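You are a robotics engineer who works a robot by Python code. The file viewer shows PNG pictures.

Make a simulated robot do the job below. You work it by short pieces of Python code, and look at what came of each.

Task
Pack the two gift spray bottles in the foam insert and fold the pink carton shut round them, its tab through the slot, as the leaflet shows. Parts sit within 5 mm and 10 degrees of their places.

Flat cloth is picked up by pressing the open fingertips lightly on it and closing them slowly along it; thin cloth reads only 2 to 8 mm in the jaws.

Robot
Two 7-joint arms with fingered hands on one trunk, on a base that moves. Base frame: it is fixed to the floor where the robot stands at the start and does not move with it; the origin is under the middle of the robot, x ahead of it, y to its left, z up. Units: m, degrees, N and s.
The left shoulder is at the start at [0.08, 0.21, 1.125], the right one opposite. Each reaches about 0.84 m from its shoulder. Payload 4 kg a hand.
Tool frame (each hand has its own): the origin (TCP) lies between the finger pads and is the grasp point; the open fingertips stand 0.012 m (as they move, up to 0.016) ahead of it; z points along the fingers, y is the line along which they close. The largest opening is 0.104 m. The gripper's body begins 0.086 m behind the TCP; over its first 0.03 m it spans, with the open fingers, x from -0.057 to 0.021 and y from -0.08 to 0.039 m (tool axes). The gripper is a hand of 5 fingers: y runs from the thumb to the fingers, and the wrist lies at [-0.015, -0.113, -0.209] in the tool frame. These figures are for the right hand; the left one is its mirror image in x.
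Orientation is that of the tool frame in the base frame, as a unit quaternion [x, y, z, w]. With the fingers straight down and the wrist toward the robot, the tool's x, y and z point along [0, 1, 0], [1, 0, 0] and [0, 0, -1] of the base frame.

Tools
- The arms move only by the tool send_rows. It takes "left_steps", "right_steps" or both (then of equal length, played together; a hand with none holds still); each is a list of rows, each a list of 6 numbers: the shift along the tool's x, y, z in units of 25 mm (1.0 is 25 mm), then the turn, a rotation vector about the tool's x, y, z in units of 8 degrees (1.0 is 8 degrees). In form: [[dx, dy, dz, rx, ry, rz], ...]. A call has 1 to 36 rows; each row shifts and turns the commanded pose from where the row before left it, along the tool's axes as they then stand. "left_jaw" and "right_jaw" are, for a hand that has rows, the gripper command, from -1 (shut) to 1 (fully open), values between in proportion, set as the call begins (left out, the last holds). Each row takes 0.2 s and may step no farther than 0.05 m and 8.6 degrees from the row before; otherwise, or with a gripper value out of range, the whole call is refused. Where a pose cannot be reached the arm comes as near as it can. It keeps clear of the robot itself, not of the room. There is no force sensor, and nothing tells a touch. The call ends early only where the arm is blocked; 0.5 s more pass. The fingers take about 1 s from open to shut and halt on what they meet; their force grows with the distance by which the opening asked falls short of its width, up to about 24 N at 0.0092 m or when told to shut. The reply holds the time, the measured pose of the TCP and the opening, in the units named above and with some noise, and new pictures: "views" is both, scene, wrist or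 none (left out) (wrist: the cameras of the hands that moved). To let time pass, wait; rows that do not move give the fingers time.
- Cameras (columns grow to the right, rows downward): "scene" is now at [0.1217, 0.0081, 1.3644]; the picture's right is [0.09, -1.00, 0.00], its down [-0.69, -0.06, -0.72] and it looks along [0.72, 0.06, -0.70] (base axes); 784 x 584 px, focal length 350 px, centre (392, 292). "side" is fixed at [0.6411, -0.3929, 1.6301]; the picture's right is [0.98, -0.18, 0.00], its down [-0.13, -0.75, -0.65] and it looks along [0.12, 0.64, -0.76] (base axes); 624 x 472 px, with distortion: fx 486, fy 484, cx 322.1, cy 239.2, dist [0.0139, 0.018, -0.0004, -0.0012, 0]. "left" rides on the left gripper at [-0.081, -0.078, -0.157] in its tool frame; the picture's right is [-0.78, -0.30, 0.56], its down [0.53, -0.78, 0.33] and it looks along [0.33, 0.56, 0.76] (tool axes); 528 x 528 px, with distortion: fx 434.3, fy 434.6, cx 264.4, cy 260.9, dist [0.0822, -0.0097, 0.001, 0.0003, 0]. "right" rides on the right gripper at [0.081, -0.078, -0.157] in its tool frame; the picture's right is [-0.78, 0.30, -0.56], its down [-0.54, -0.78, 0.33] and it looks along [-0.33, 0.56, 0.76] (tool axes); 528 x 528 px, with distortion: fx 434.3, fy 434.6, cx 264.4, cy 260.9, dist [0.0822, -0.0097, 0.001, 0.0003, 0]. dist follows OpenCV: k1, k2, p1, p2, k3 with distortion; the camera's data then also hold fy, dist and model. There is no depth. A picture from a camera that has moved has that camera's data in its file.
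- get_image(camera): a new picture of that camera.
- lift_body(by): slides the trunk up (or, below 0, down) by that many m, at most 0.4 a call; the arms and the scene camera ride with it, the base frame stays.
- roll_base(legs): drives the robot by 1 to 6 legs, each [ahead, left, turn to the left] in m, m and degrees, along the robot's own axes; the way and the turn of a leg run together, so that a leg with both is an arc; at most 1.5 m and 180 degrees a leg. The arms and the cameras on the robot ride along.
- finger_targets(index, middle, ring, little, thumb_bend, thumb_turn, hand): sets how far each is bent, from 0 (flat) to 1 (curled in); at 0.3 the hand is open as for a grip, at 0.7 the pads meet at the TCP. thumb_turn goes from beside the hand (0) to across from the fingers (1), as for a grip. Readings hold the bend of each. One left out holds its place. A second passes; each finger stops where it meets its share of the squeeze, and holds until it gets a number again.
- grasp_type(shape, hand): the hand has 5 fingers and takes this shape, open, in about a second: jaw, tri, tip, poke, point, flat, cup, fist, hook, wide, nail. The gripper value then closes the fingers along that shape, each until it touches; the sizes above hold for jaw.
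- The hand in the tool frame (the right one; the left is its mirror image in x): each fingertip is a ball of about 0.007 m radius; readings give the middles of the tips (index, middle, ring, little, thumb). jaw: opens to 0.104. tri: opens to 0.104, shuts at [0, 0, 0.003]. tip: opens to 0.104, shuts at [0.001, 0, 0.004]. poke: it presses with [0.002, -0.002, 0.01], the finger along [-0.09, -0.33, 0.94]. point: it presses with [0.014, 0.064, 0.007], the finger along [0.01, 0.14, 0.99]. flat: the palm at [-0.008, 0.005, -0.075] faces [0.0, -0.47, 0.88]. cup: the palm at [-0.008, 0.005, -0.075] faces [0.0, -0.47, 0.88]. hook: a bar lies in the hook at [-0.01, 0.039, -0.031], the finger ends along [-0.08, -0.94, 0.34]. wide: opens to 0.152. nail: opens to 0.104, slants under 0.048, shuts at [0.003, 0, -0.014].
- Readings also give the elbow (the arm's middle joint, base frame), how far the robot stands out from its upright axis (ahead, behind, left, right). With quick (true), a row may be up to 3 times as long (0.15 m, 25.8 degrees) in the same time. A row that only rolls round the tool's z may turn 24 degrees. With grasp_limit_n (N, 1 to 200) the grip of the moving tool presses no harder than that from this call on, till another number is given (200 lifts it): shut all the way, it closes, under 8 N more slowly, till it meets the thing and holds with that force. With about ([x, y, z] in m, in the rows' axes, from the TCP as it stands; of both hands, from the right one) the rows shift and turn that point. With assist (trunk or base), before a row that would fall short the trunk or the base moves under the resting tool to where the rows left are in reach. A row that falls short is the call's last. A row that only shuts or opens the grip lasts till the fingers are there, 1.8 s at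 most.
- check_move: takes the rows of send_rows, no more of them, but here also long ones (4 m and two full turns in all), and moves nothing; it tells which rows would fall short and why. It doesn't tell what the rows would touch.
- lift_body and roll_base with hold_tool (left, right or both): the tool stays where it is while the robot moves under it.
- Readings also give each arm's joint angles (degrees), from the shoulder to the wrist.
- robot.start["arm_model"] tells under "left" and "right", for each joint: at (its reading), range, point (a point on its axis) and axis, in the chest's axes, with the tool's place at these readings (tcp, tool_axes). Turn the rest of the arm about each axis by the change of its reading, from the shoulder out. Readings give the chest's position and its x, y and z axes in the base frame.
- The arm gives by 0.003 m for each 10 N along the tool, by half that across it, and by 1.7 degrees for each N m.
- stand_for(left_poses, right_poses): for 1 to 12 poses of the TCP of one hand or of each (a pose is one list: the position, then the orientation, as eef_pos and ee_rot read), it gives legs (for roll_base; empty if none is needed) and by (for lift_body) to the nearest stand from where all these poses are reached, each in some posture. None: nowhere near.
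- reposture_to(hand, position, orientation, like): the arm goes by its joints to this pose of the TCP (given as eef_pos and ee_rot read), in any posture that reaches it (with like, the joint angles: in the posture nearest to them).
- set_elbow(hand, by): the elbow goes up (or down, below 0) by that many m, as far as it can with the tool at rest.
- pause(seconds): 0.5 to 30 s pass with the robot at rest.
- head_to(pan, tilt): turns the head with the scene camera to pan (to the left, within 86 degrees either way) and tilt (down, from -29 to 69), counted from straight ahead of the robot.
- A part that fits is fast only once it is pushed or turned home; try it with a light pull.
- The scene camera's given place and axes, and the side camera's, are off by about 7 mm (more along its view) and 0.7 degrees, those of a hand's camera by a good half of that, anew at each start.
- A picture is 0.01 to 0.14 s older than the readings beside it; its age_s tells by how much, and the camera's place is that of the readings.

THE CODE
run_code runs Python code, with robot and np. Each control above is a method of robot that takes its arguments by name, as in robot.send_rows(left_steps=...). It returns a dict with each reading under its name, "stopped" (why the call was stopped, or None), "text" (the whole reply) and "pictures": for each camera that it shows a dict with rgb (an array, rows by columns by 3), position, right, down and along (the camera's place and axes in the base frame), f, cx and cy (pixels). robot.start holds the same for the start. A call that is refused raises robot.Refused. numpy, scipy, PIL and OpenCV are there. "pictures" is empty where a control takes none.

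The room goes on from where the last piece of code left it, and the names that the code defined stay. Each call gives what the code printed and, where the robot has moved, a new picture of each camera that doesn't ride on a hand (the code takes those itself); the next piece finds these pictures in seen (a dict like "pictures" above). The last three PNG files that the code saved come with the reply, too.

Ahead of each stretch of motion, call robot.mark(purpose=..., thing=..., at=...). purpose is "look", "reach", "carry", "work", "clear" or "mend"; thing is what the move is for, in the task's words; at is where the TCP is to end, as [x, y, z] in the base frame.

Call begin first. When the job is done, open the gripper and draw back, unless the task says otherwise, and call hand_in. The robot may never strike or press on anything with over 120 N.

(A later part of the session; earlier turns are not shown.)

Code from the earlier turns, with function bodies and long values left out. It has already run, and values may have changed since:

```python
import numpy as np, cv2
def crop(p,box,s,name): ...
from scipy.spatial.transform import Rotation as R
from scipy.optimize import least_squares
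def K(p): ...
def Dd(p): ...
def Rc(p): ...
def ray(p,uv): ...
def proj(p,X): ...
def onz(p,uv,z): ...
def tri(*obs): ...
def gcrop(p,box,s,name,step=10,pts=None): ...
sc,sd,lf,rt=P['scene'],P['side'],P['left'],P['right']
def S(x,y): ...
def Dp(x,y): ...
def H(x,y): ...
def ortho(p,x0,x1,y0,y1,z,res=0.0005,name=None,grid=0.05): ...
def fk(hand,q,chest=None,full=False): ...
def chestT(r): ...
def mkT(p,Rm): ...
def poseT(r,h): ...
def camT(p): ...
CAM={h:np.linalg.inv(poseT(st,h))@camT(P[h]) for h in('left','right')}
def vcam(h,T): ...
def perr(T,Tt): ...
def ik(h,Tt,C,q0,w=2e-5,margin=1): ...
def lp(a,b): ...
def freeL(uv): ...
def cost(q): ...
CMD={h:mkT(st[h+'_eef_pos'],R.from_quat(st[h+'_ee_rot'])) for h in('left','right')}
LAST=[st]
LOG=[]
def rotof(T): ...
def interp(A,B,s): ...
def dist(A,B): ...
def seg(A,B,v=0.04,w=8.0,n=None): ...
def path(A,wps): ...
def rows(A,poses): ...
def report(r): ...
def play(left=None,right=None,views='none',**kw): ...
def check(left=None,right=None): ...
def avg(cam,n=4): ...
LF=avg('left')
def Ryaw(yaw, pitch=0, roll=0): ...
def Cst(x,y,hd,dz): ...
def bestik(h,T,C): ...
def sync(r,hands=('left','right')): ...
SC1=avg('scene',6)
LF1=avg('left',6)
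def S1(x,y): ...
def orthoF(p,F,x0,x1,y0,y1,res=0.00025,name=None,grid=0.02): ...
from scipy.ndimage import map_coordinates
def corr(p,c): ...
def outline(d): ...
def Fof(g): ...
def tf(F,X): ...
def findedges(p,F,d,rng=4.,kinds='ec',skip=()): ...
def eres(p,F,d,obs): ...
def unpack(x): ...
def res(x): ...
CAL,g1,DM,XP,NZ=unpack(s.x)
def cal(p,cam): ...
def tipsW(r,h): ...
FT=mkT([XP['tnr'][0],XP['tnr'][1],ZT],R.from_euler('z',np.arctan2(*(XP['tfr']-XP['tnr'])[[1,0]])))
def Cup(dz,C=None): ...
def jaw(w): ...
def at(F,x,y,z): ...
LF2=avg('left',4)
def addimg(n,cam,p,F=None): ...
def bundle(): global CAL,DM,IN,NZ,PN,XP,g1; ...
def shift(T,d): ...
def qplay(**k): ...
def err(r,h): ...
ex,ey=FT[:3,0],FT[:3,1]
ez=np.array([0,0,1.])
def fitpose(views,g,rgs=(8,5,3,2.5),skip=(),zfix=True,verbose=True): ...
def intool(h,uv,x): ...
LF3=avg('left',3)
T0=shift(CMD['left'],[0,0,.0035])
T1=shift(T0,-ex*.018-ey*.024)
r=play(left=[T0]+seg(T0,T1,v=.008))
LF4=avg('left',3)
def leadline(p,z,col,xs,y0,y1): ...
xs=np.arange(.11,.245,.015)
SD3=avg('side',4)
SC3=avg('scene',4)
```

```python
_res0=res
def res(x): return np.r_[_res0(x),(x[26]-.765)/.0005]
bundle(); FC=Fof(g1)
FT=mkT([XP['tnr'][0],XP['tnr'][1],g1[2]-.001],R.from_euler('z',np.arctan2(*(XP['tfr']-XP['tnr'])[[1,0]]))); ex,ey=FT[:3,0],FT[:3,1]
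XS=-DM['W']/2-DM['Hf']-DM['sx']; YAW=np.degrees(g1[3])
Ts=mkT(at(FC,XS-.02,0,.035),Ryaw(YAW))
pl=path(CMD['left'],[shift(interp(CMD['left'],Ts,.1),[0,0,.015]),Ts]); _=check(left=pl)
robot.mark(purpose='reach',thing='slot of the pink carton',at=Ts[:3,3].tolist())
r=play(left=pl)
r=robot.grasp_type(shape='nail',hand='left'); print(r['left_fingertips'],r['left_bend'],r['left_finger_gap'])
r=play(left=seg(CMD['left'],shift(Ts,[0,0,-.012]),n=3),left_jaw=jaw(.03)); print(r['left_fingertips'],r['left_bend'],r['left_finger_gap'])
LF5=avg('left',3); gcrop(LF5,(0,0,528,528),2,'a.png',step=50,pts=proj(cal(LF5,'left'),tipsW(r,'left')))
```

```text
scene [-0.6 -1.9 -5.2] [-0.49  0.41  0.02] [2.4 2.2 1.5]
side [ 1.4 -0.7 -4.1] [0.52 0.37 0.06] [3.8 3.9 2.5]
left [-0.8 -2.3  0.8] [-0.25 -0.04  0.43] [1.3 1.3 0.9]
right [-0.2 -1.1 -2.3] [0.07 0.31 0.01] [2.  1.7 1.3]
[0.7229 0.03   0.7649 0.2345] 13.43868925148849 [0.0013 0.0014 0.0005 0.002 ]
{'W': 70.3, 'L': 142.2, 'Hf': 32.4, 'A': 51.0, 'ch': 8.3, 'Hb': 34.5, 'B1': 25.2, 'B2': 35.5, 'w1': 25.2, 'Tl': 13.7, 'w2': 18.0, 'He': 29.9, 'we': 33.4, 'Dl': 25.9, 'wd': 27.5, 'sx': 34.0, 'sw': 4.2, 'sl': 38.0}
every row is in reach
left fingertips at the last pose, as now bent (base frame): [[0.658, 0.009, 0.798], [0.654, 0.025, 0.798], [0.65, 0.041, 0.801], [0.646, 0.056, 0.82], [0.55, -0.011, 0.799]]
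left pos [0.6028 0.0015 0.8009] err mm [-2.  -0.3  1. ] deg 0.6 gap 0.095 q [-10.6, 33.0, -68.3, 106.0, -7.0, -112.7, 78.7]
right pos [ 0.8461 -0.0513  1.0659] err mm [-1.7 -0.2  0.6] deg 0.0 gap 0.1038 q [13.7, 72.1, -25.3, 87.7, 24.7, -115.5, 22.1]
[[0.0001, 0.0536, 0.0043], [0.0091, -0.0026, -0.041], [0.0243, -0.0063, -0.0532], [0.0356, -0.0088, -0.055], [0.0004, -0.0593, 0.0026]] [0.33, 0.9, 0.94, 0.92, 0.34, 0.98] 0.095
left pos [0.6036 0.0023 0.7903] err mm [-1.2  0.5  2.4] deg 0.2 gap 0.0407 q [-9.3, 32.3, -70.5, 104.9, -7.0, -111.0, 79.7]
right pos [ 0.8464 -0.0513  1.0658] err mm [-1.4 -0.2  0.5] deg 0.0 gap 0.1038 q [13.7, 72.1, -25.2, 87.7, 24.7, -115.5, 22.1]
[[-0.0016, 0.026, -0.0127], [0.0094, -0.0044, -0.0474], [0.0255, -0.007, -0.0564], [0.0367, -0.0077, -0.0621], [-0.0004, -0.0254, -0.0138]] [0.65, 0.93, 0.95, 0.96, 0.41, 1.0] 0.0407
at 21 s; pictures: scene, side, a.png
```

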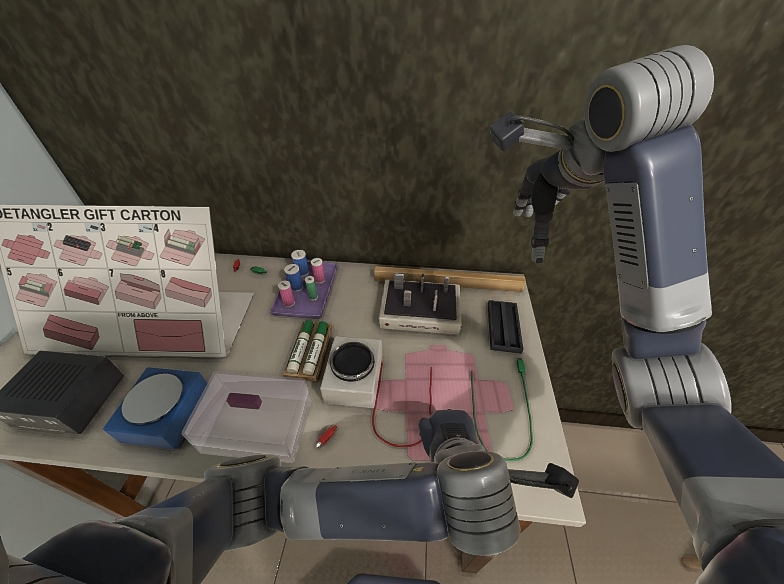

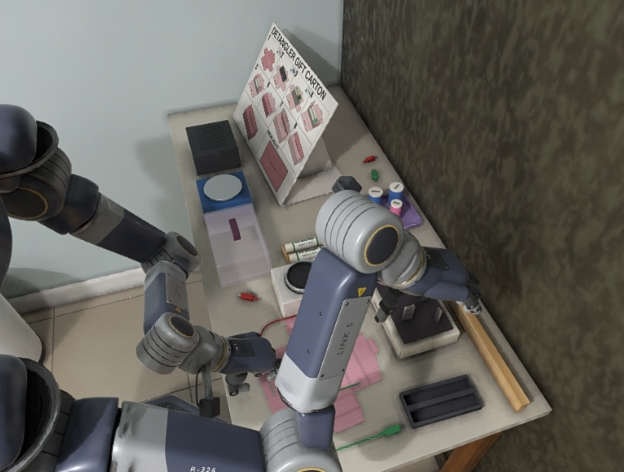

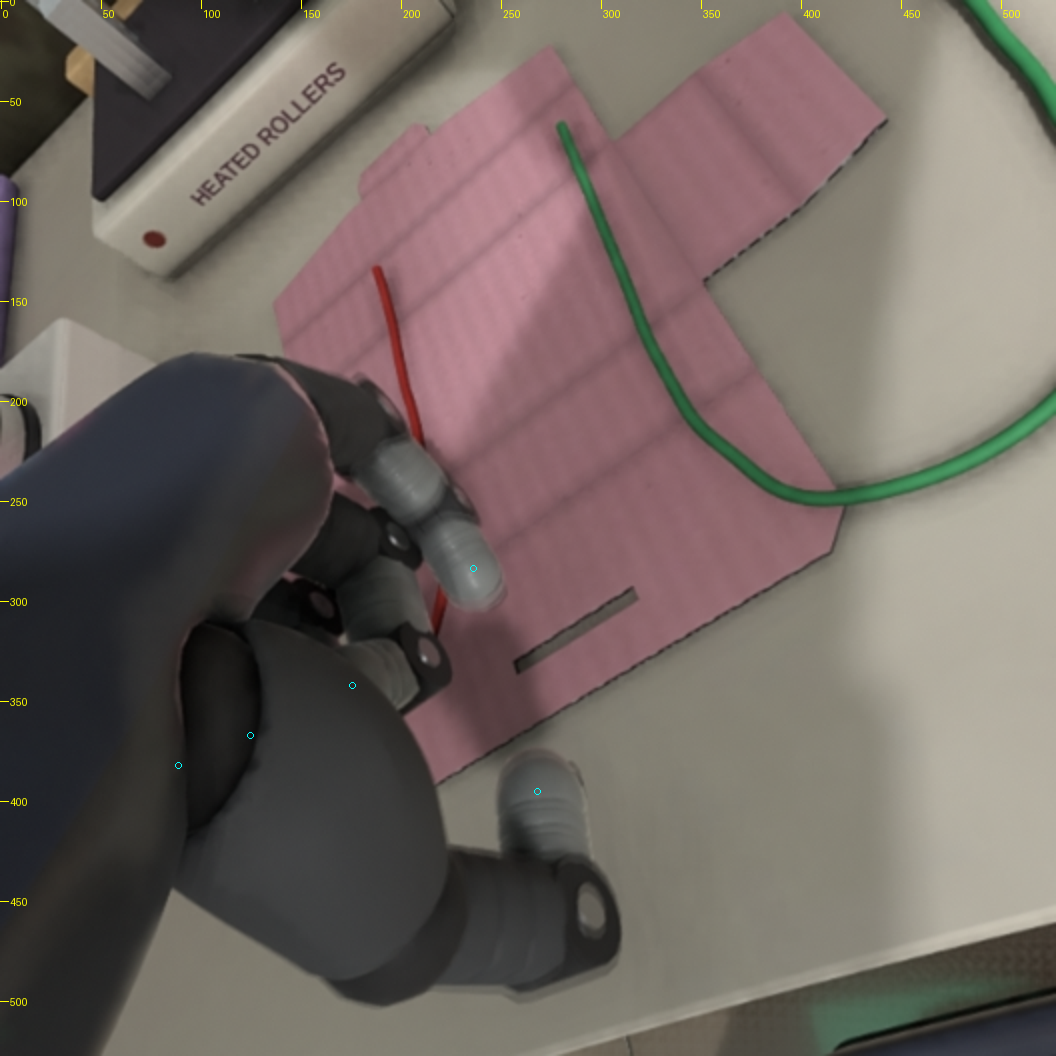

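```python
import re,ast
def now():
    r=robot.get_image(camera='side'); return r
r=now(); print(r.keys()); 
c=robot.check_move(left_steps=[[0,0,0,0,0,0]]); print(c.keys(),c['text'])
c=robot.check_move(left_steps=[[40,0,0,0,0,0]]); print(c['text'])
for i in range(4):
    r=now(); print({k:r.get(k) for k in('t','left_eef_pos','left_ee_rot','left_finger_gap','left_fingertips','chest position')})
```

```text
dict_keys(['stopped', 'text', 'taken', 'pictures'])
dict_keys(['stopped', 'text', 'every row is in reach', 'left fingertips at the last pose, as now bent (base frame)', 'pictures']) every row is in reach
left fingertips at the last pose, as now bent (base frame): [[0.626, 0.005, 0.804], [0.598, 0.01, 0.837], [0.59, 0.025, 0.845], [0.586, 0.036, 0.852], [0.579, -0.006, 0.805]]
left hand would fall short: row 1 (row 1: joint 4 at its end (1 is at the shoulder); short by 0.139 m and 0.0 degrees; no clear posture reaches the last pose from here; it does with the base 0.0 m ahead and 0.2 to the left; with assist the robot looks for a place from which the rows are in reach)
left fingertips at the last pose, as now bent (base frame): [[0.392, 0.977, 0.802], [0.364, 0.982, 0.835], [0.356, 0.997, 0.842], [0.351, 1.008, 0.849], [0.345, 0.966, 0.803]]
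{'t': None, 'left_eef_pos': None, 'left_ee_rot': None, 'left_finger_gap': None, 'left_fingertips': None, 'chest position': None}
{'t': None, 'left_eef_pos': None, 'left_ee_rot': None, 'left_finger_gap': None, 'left_fingertips': None, 'chest position': None}
{'t': None, 'left_eef_pos': None, 'left_ee_rot': None, 'left_finger_gap': None, 'left_fingertips': None, 'chest position': None}
{'t': None, 'left_eef_pos': None, 'left_ee_rot': None, 'left_finger_gap': None, 'left_fingertips': None, 'chest position': None}
at 21 s; pictures: scene, side
```

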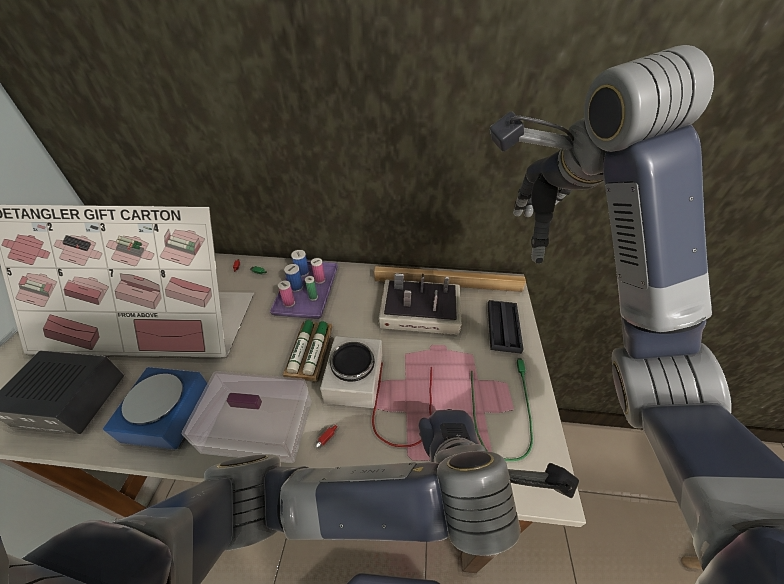

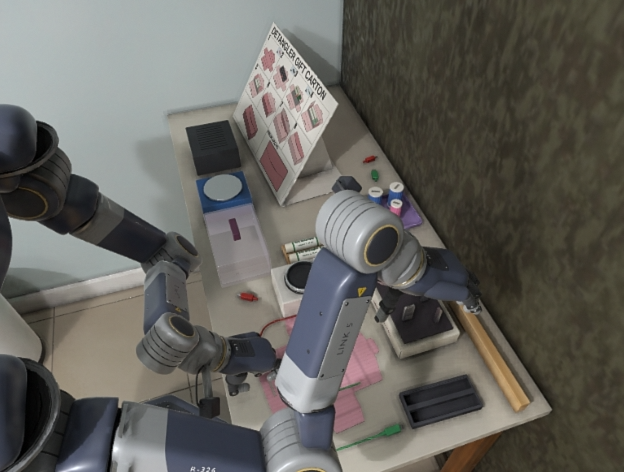

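```python
import time
QR=np.random.default_rng(1)
QD=[mkT(QR.uniform(-.25,.25,3),R.from_rotvec(v)) for v in np.radians([[0,0,0],[170,0,0],[0,170,0],[0,0,170],[90,0,0],[0,-90,0]])]
def query(hands=('left','right'),verbose=True):
    out={};data={h:[] for h in hands}
    for D in QD:
        c=robot.check_move(**{h+'_steps':rows(np.eye(4),[D]) for h in hands})
        for h in hands: data[h].append(np.array(c[h+' fingertips at the last pose, as now bent (base frame)']))
    for h in hands:
        T0=CMD[h]
        def f(x):
            T=T0@mkT(x[:3],R.from_rotvec(x[3:6])); tp=x[6:].reshape(5,3)
            return np.concatenate([(tf(T@D,tp)-y).ravel() for D,y in zip(QD,data[h])])
        s=least_squares(f,np.zeros(21)); T=T0@mkT(s.x[:3],R.from_rotvec(s.x[3:6])); out[h]=(T,s.x[6:].reshape(5,3))
        if verbose: print(h,'true cmd - my cmd mm',((T-T0)[:3,3]*1000).round(1),'deg',np.degrees(s.x[3:6]).round(2),'rms',round(np.std(s.fun)*1000,2))
    return out
def meas(h,p=None):
    p=p or avg(h,3); return camT(p)@np.linalg.inv(CAM[h])
t0=time.time(); Q=query(); print(time.time()-t0); print(Q['left'][1])
for h in Q:
    T=meas(h); print(h,'meas - true cmd',((T-Q[h][0])[:3,3]*1000).round(1),dist(T,Q[h][0])[1])
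print('last reading - true',((poseT(LAST[0],'left')-Q['left'][0])[:3,3]*1000).round(1),((poseT(LAST[0],'right')-Q['right'][0])[:3,3]*1000).round(1))
LF5=avg('left',4); gcrop(LF5,(150,200,380,480),4.5,'a.png',step=20,pts=proj(cal(LF5,'left'),tf(meas('left',LF5),Q['left'][1])))
```

```text
left true cmd - my cmd mm [-1.5 -0.   1.9] deg [-0.07 -0.1  -0.15] rms 0.25
right true cmd - my cmd mm [-2.   1.4  0.4] deg [ 0.1  -0.05  0.06] rms 0.25
12.1939115524292
[[-0.0019  0.0229 -0.0137]
 [ 0.009  -0.0031 -0.0469]
 [ 0.0249 -0.007  -0.0549]
 [ 0.037  -0.0091 -0.062 ]
 [-0.0021 -0.0251 -0.0151]]
left meas - true cmd [-0.9 -1.1  0.1] 0.3685279315042766
right meas - true cmd [2.6 0.1 0.1] 0.13051898661164352
last reading - true [0.4 0.6 0.5] [ 0.6 -1.6  0.1]
at 21 s; pictures: scene, side, a.png
```

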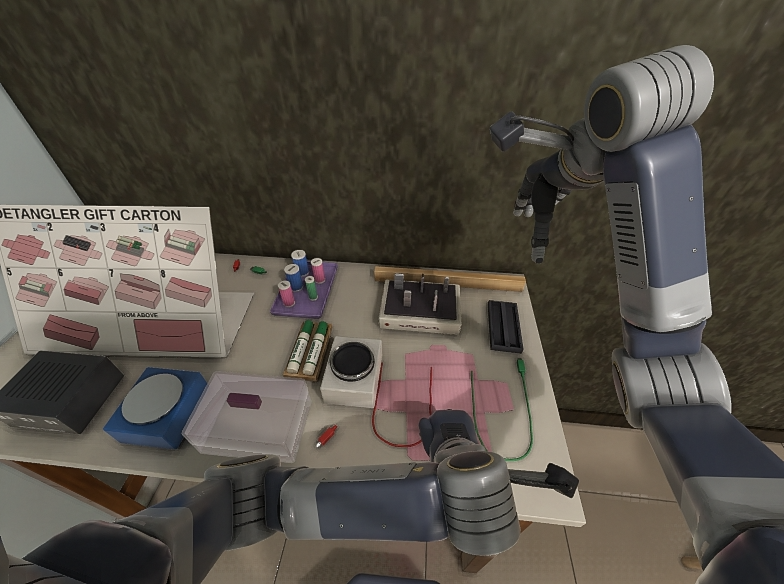

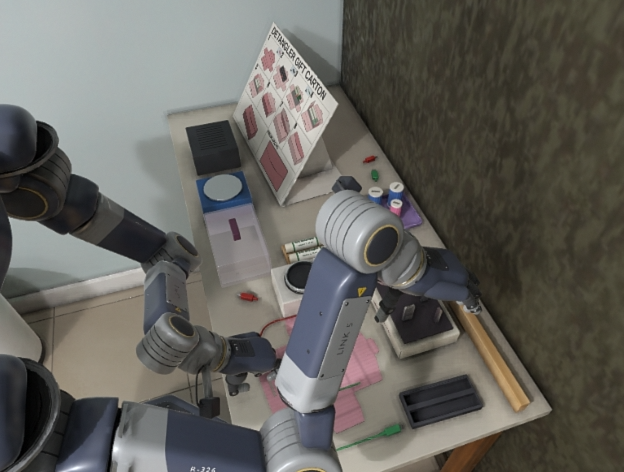

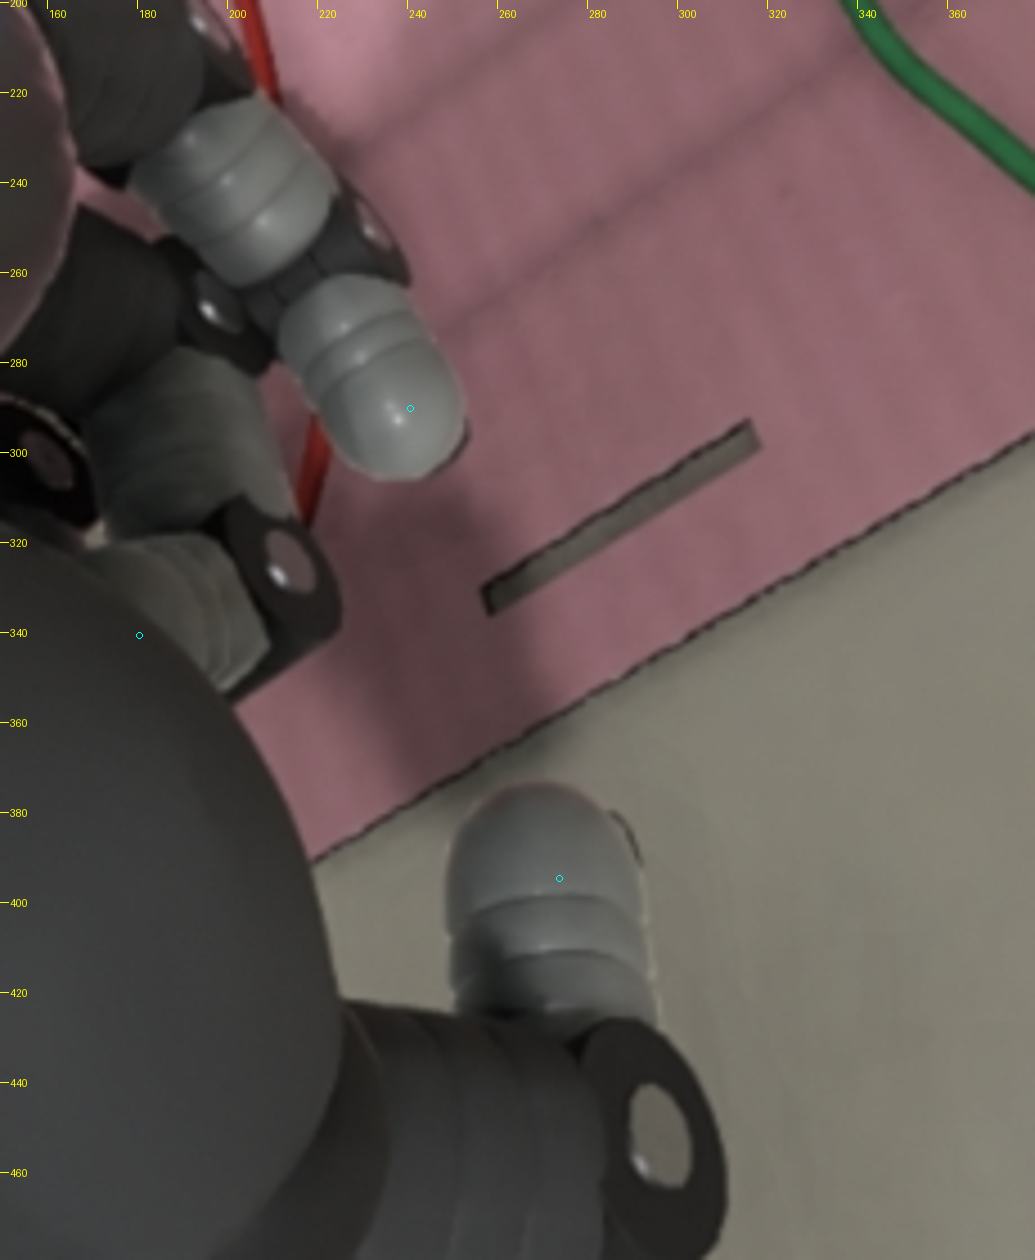

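```python
for h in Q: CMD[h]=Q[h][0]
print('DIP',intool('left',(232,251),-.0105),'thumb IP',intool('left',(296.5,452),-.011))
print('nail edge idx',intool('left',(253.5,296),-.005),intool('left',(247,304),-.001),'thumb',intool('left',(286,380),-.002),intool('left',(292,390),-.006))
for p,r in((LF,LOG[0]),(LF1,LOG[1]),(LF2,LOG[2]),(LF4,LOG[-3]),(LF5,LOG[-1])):
    D=np.linalg.inv(poseT(r,'left'))@camT(p); print(D[:3,3],np.degrees((rotof(CAM['left']).inv()*rotof(D)).as_rotvec()).round(2), 'world diff',((meas('left',p)-poseT(r,'left'))[:3,3]*1000).round(1))
for i in range(4):
    p=robot.get_image(camera='left')['pictures']['left']; q=robot.get_image(camera='scene')['pictures']['scene']; print(p['position'],p['along'],q['position'],q['along'])
print([ (r['robot x, y, heading'],r['chest position']) for r in LOG])
```

```text
DIP [-0.0105  0.0338 -0.0257] thumb IP [-0.011  -0.0488 -0.0288]
nail edge idx [-0.005   0.0191 -0.0101] [-0.001   0.0171 -0.0107] thumb [-0.002  -0.0175 -0.0017] [-0.006  -0.0243 -0.0075]
[-0.0804 -0.0777 -0.1556] [-0.09 -0.   -0.14] world diff [-0.  -0.1 -0.7]
[-0.0805 -0.0779 -0.1564] [-0.04  0.11 -0.11] world diff [-0.4  0.1  0. ]
[-0.081  -0.0775 -0.1564] [-0.02  0.03  0.02] world diff [-0.2 -0.4  0.2]
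[-0.0808 -0.0782 -0.157 ] [-0.01  0.11 -0.05] world diff [-0.6 -0.4  0.7]
[-0.0814 -0.0786 -0.1563] [-0.16  0.3  -0.1 ] world diff [-1.3 -1.7 -0.4]
[ 0.5457 -0.0948  0.9467] [ 0.462   0.4507 -0.7639] [0.3762 0.0464 1.364 ] [ 0.6969  0.1751 -0.6955]
[ 0.5457 -0.0948  0.9467] [ 0.462   0.4507 -0.7639] [0.3762 0.0464 1.364 ] [ 0.6969  0.1751 -0.6955]
[ 0.5457 -0.0948  0.9467] [ 0.462   0.4507 -0.7639] [0.3762 0.0464 1.364 ] [ 0.6969  0.1751 -0.6955]
[ 0.5457 -0.0948  0.9467] [ 0.462   0.4507 -0.7639] [0.3762 0.0464 1.364 ] [ 0.6969  0.1751 -0.6955]
[([0.0029, 0.0033, -0.1], [0.0032, 0.0023, 1.1242]), ([0.2571, 0.02, 9.4], [0.2596, 0.0212, 1.127]), ([0.2571, 0.02, 9.4], [0.261, 0.0207, 1.1252]), ([0.2571, 0.02, 9.4], [0.2609, 0.0207, 1.1252]), ([0.2571, 0.02, 9.4], [0.2609, 0.0207, 1.1251]), ([0.2571, 0.02, 9.4], [0.2608, 0.0206, 1.1252]), ([0.2571, 0.02, 9.4], [0.2609, 0.0205, 1.1252]), ([0.2571, 0.02, 9.4], [0.2614, 0.0199, 1.1242]), ([0.2571, 0.02, 9.4], [0.2615, 0.0198, 1.1242]), ([0.2571, 0.02, 9.4], [0.2591, 0.0202, 1.1249]), ([0.2571, 0.02, 9.4], [0.2595, 0.0202, 1.1247])]
at 21 s; pictures: none, as the robot has not moved
```

```python
KF=' fingertips at the last pose, as now bent (base frame)'
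def qcmd(h,tips=None,setit=True):
    tips=np.array(LAST[0][h+'_fingertips']) if tips is None else tips
    c=robot.check_move(**{h+'_steps':[[0,0,0,0,0,0]]})
    p=np.mean(np.array(c[h+KF])-tips@CMD[h][:3,:3].T,0); d=(p-CMD[h][:3,3])*1000
    if setit: CMD[h]=mkT(p,CMD[h][:3,:3])
    return d.round(1)
tipsL=Q['left'][1]
Ts=mkT(at(FC,XS+.004-.023,0.002,.004),Ryaw(YAW))
r=play(left=seg(CMD['left'],Ts,v=.012)); print(qcmd('left'),r['left_fingertips'])
for dz in(.003,.002,.002,.002,.002,.002):
    z0=r['left_eef_pos'][2]
    r=qplay(left=[shift(CMD['left'],[0,0,-dz])]); e=err(r,'left')
    t=tipsW(r,'left'); print('cmd z %.4f'%CMD['left'][2,3],e.round(1),'moved %.1f'%((z0-r['left_eef_pos'][2])*1000),t[[0,4],2],r['left_fingertips'][0],r['left_finger_gap'],'reanchor',qcmd('left'))
    if z0-r['left_eef_pos'][2]<dz*.35: break
LF6=avg('left',4); gcrop(LF6,(150,200,380,480),4.5,'a.png',step=20,pts=proj(cal(LF6,'left'),tipsW(r,'left')))
```

```text
left pos [0.6047 0.0047 0.7684] err mm [-0.6  0.8 -0.5] deg 0.2 gap 0.0297 q [-6.7, 29.5, -72.6, 103.0, -9.1, -106.8, 79.7]
right pos [ 0.8463 -0.0513  1.0658] err mm [ 0.5 -1.6  0.1] deg 0.1 gap 0.1038 q [13.7, 72.1, -25.2, 87.7, 24.7, -115.5, 22.1]
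[-0.1  0.6  0.4] [[-0.0035, 0.0221, -0.0135], [0.0086, -0.0044, -0.0468], [0.0249, -0.0074, -0.0544], [0.036, -0.0083, -0.0619], [-0.0022, -0.0224, -0.015]]
cmd z 0.7663 [-0.4  0.1  0.3] moved 1.8 [0.7802 0.7816] [-0.0035, 0.0221, -0.0135] 0.0298 reanchor [0. 0. 0.]
cmd z 0.7643 [ 0.2 -0.5 -0.2] moved 2.5 [0.7777 0.7791] [-0.0035, 0.0221, -0.0135] 0.0298 reanchor [0. 0. 0.]
cmd z 0.7623 [-0.6  0.2 -0.1] moved 1.9 [0.7758 0.7772] [-0.0035, 0.0221, -0.0135] 0.0298 reanchor [0. 0. 0.]
cmd z 0.7603 [ 0.8 -0.2 -0.4] moved 2.3 [0.7735 0.7749] [-0.0035, 0.0221, -0.0135] 0.0298 reanchor [0. 0. 0.]
cmd z 0.7583 [ 0.1 -0.1  0.8] moved 0.8 [0.7727 0.7741] [-0.0035, 0.0221, -0.0135] 0.0298 reanchor [0. 0. 0.]
cmd z 0.7563 [ 1.1 -1.3 -0.9] moved 3.7 [0.769  0.7704] [-0.0035, 0.0221, -0.0135] 0.0298 reanchor [0. 0. 0.]
at 25 s; pictures: scene, side, a.png
```

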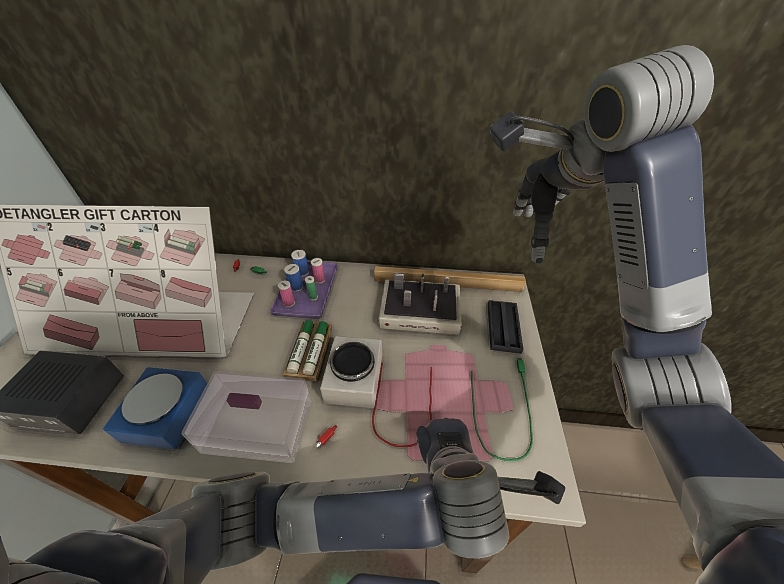

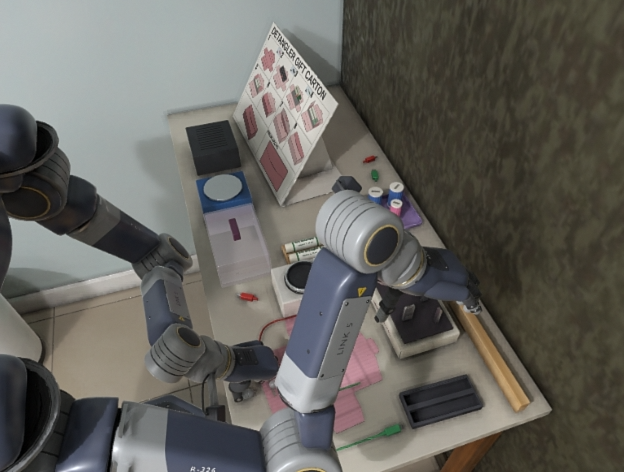

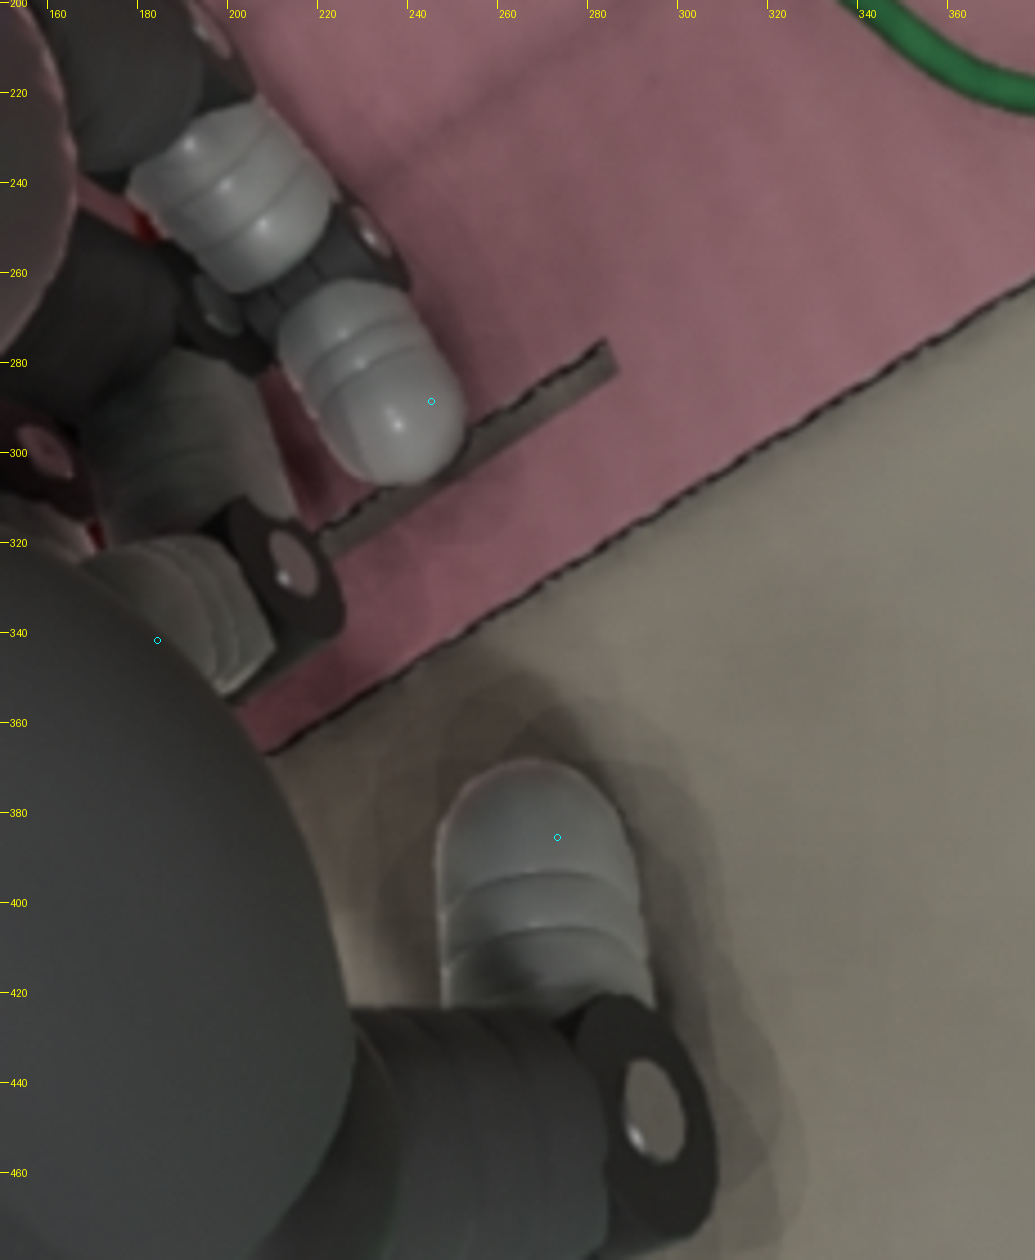

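```python
res=_res0
for dz in(.002,.002,.002,.002,.002):
    z0=r['left_eef_pos'][2]
    r=qplay(left=[shift(CMD['left'],[0,0,-dz])]); e=err(r,'left')
    t=tipsW(r,'left'); print('cmd z %.4f'%CMD['left'][2,3],e.round(1),'moved %.1f'%((z0-r['left_eef_pos'][2])*1000),t[[0,4],2],r['left_fingertips'][0],r['left_fingertips'][4],r['left_finger_gap'])
    if e[2]>1.6 or abs(r['left_finger_gap']-.0298)>.0007: break
print(qcmd('left',setit=False))
LF6=avg('left',4); gcrop(LF6,(150,200,380,480),4.5,'a.png',step=20,pts=proj(cal(LF6,'left'),tipsW(r,'left')))
```

```text
cmd z 0.7543 [ 0.4 -1.9  0.4] moved 0.7 [0.7684 0.7696] [-0.0035, 0.0221, -0.0135] [-0.0022, -0.0224, -0.015] 0.0298
cmd z 0.7523 [ 1.1 -1.8  2.5] moved -0.1 [0.7685 0.7697] [-0.0035, 0.0221, -0.0135] [-0.0022, -0.0224, -0.015] 0.0297
[0. 0. 0.]
at 26 s; pictures: scene, side, a.png
```

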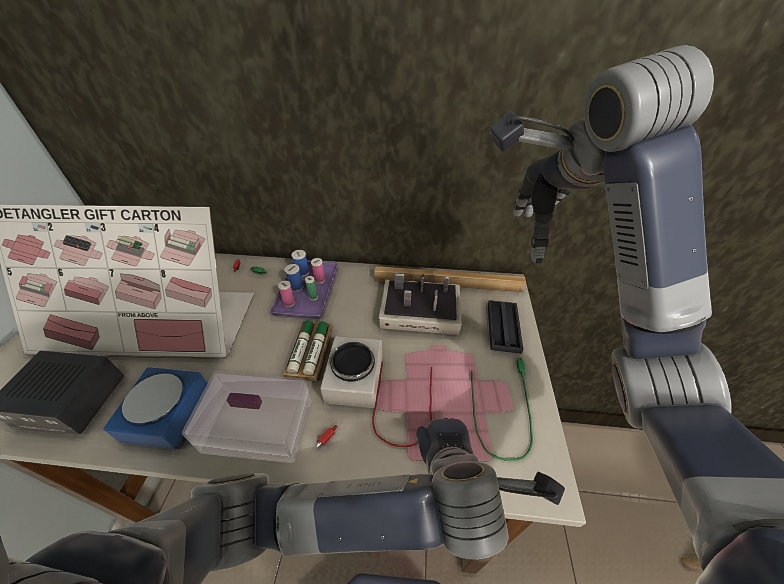

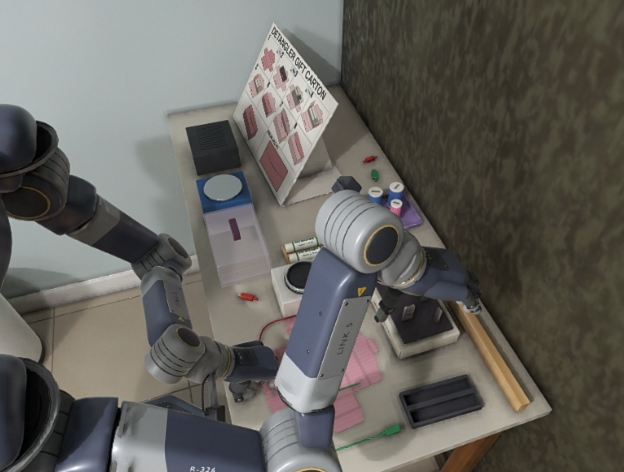

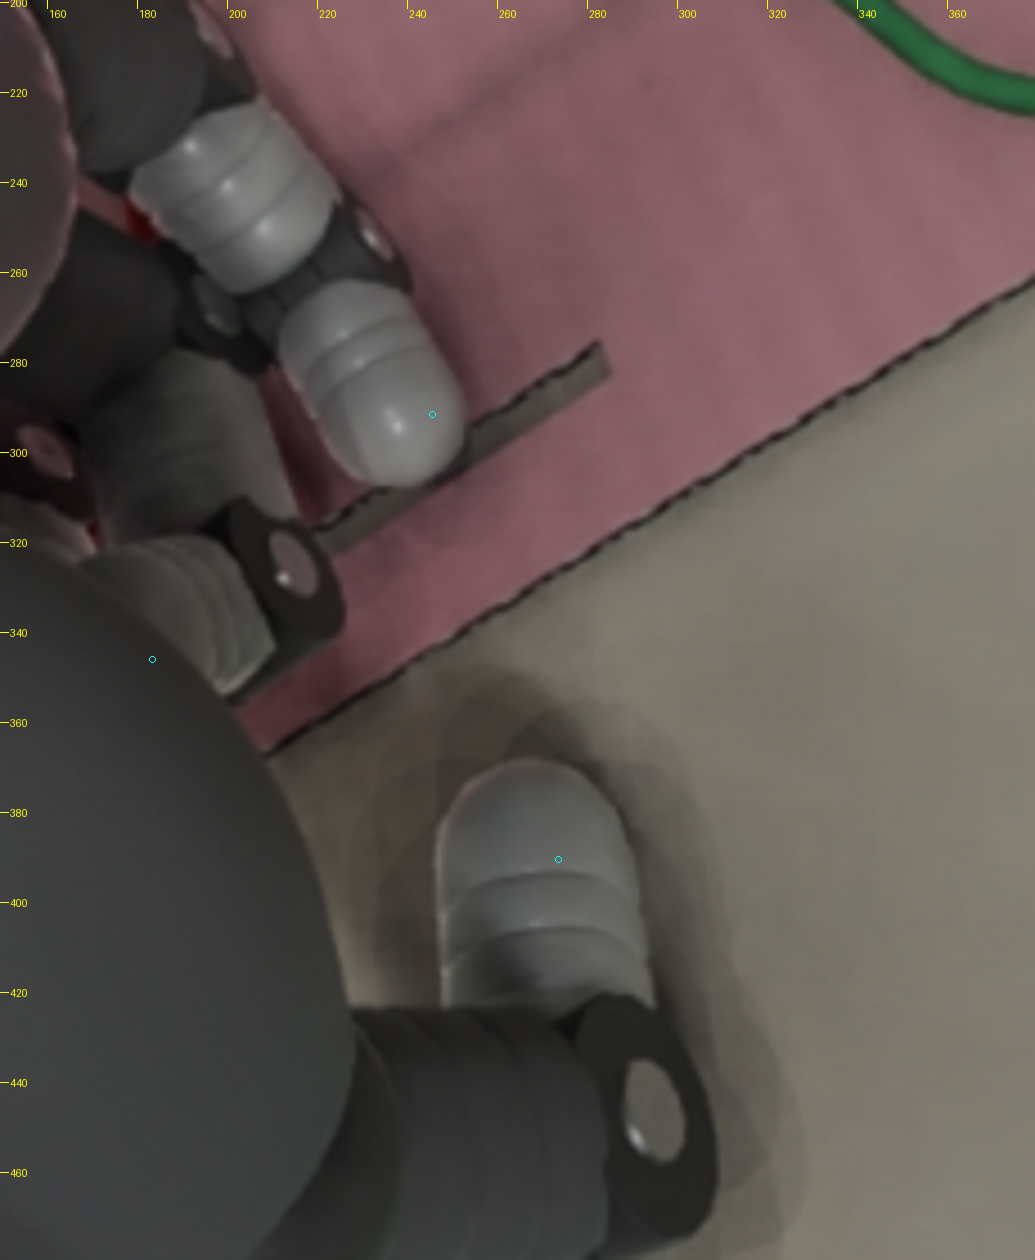

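```python
def res(x): return np.r_[_res0(x),(x[26]-.761)/.0007]
bundle(); FC=Fof(g1)
FT=mkT([XP['tnr'][0],XP['tnr'][1],g1[2]-.001],R.from_euler('z',np.arctan2(*(XP['tfr']-XP['tnr'])[[1,0]]))); ex,ey=FT[:3,0],FT[:3,1]
T1=shift(CMD['left'],-ex*.022+ez*.0005)
robot.mark(purpose='work',thing='pink carton',at=T1[:3,3].tolist())
r=play(left=seg(CMD['left'],T1,v=.006)); print(tipsW(r,'left')[[0,4]],r['left_fingertips'])
LF7=avg('left',3); crop(LF7,(0,0,528,528),2,'a.png')
SC3=avg('scene',3); crop(SC3,(350,330,560,500),5,'b.png')
gA=fitpose([cal(SC3,'scene')],g1,rgs=(12,8,4,2.5))
```

```text
scene [-0.3  0.  -2.6] [-0.52  0.42  0.03] [2.4 2.2 1.5]
side [ 1.8  0.4 -1.8] [0.44 0.38 0.09] [3.8 3.9 2.4]
left [ 1.  -1.3  3.7] [-0.24 -0.    0.44] [1.3 1.2 0.9]
right [-1.4 -0.4  0.6] [0.03 0.29 0.  ] [2.1 1.7 1.3]
[0.7234 0.0297 0.7611 0.2343] 13.422419619201207 [0.0013 0.0014 0.0007 0.002 ]
{'W': 70.3, 'L': 142.3, 'Hf': 32.4, 'A': 51.1, 'ch': 8.3, 'Hb': 34.5, 'B1': 25.2, 'B2': 35.5, 'w1': 25.2, 'Tl': 13.7, 'w2': 18.0, 'He': 29.9, 'we': 33.4, 'Dl': 26.0, 'wd': 27.5, 'sx': 34.0, 'sw': 4.2, 'sl': 38.0}
left pos [0.5848 0.001  0.755 ] err mm [ 1.5 -0.5  2.2] deg 0.6 gap 0.0306 q [-6.7, 25.8, -75.2, 103.4, -13.1, -106.6, 81.5]
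right pos [ 0.8462 -0.0512  1.0659] err mm [ 0.4 -1.5  0.2] deg 0.1 gap 0.1038 q [13.7, 72.1, -25.3, 87.7, 24.7, -115.5, 22.1]
[[ 0.6075  0.0045  0.7678]
 [ 0.5634 -0.0064  0.7698]] [[-0.002, 0.023, -0.0126], [0.0086, -0.0044, -0.0468], [0.0249, -0.0074, -0.0544], [0.036, -0.0083, -0.0619], [-0.0022, -0.0224, -0.015]]
pose [0.705  0.0281 0.7611] 13.97 table [0.1657 0.2093] [(193, np.float64(0.1))]
at 27 s; pictures: scene, side, a.png, b.png
```

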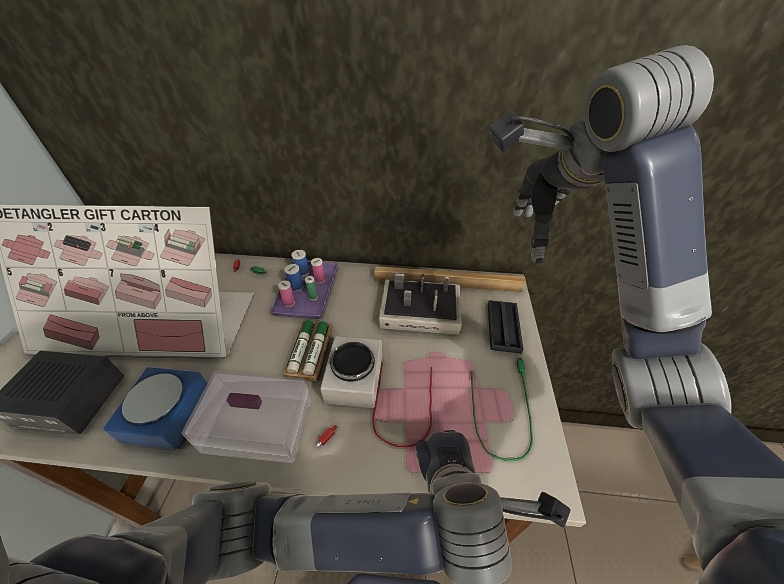

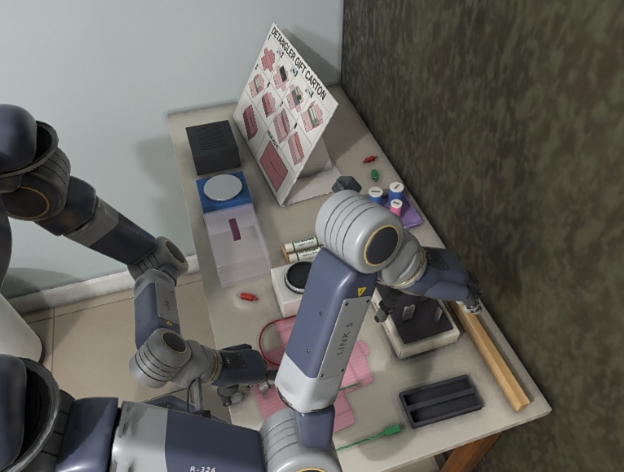

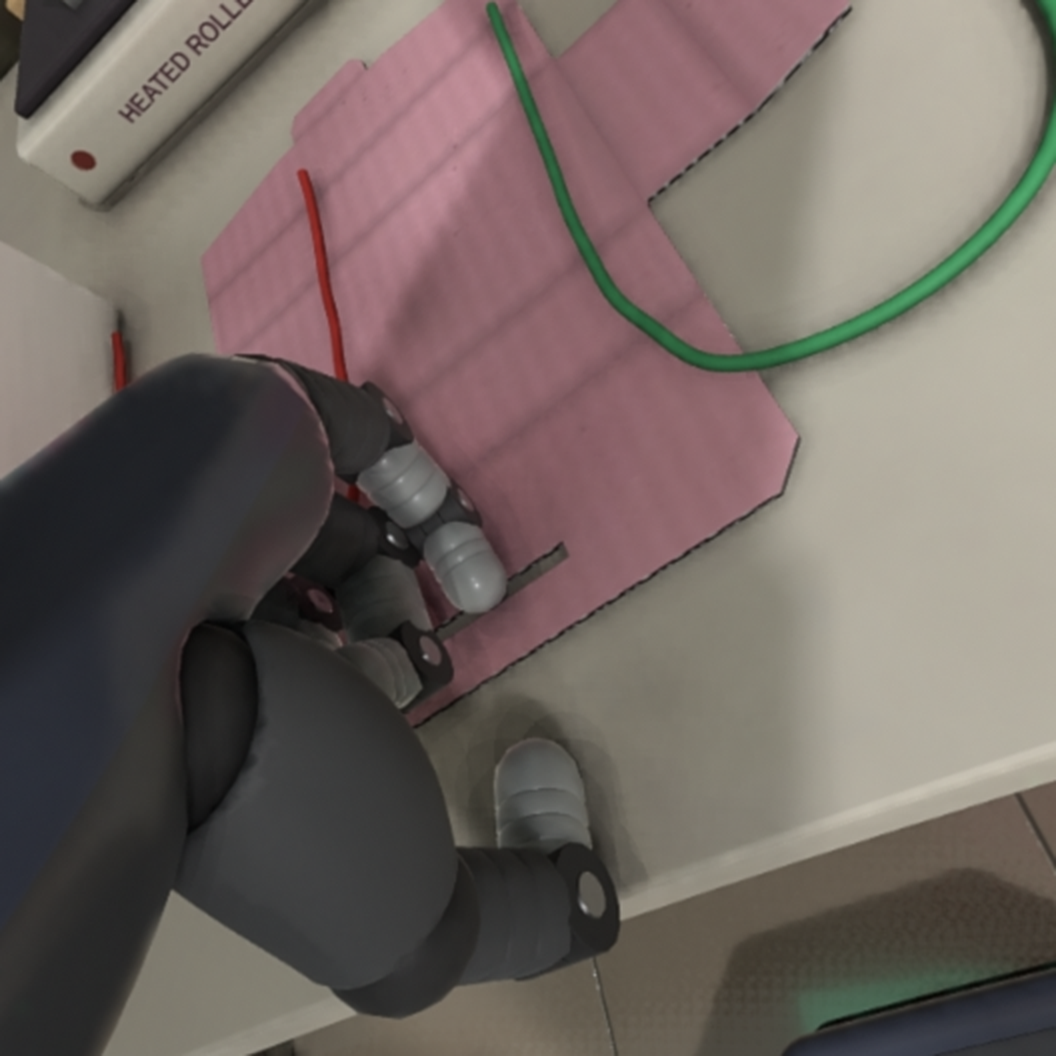

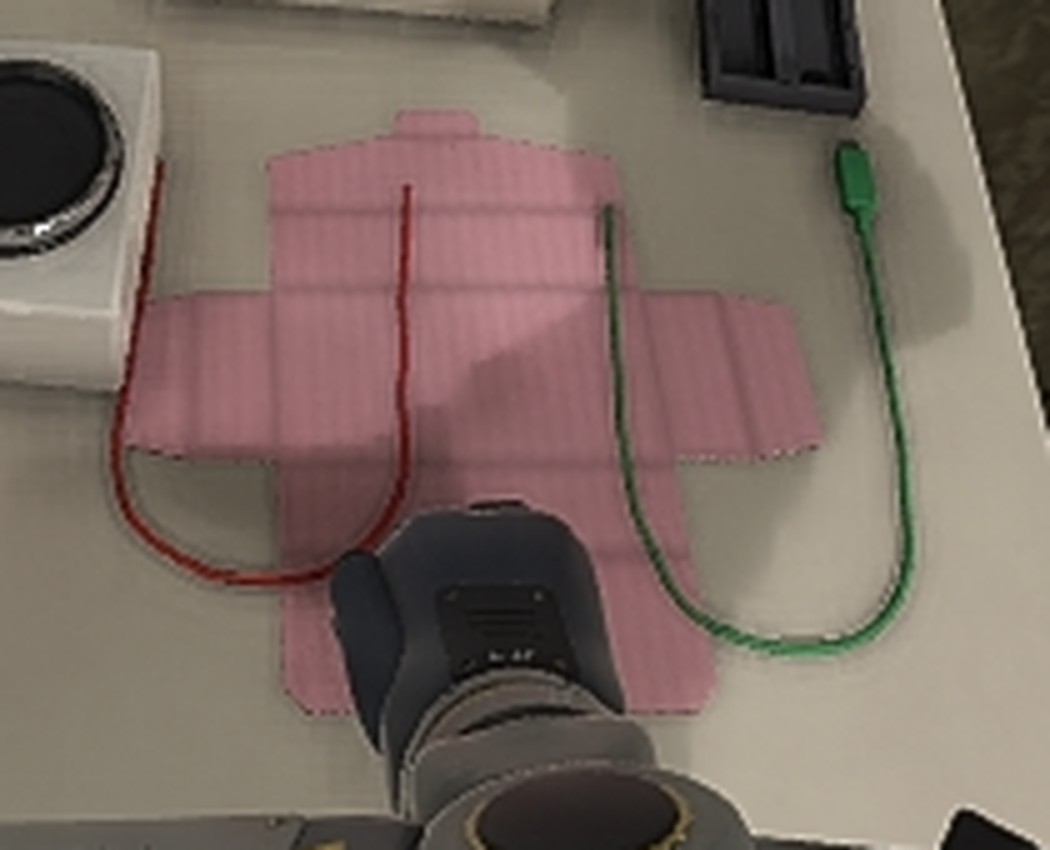

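```python
FA=Fof(gA)
Tp=mkT(at(FA,.037,-.010,.0085),Ryaw(np.degrees(gA[3])-8))
Tup=shift(interp(CMD['left'],Tp,.12),[0,0,.016]); Tov=shift(Tp,[0,0,.016])
FG=FT@mkT([.042,.200,.001],R.identity())
Tend=FG@np.linalg.inv(FA)@Tp
pl=path(CMD['left'],[shift(CMD['left'],[0,0,.012]),Tup,Tov,(Tp,.008)])
_=check(left=pl+seg(Tp,Tend,v=.02)); print(Tp[:3,3],Tend[:3,3])
robot.mark(purpose='reach',thing='pink carton',at=Tp[:3,3].tolist())
r=qplay(left=pl[:1])
r=play(left=pl[1:],left_jaw=jaw(.094)); print(r['left_fingertips'],tf(np.linalg.inv(FA),tipsW(r,'left'))[[0,4]])
LF7=avg('left',3); crop(LF7,(0,0,528,528),2,'a.png')
```

```text
every row is in reach
left fingertips at the last pose, as now bent (base frame): [[0.645, -0.006, 0.782], [0.618, 0.005, 0.816], [0.615, 0.021, 0.824], [0.614, 0.032, 0.831], [0.599, -0.006, 0.784]]
[0.7433 0.0273 0.7696] [ 0.6218 -0.0029  0.7696]
left pos [0.7436 0.0253 0.7708] err mm [ 0.3 -2.   1.2] deg 0.2 gap 0.0933 q [-1.4, 41.7, -64.2, 85.9, 4.6, -86.9, 62.6]
right pos [ 0.846  -0.0514  1.0661] err mm [ 0.2 -1.7  0.4] deg 0.1 gap 0.1038 q [13.7, 72.0, -25.3, 87.8, 24.7, -115.5, 22.1]
[[0.0002, 0.0544, 0.0033], [0.0086, -0.0044, -0.0468], [0.0249, -0.0074, -0.0544], [0.036, -0.0083, -0.0619], [-0.0006, -0.0562, 0.0034]] [[ 0.0907 -0.0194  0.0066]
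 [-0.019  -0.0049  0.0062]]
at 30 s; pictures: scene, side, a.png
```

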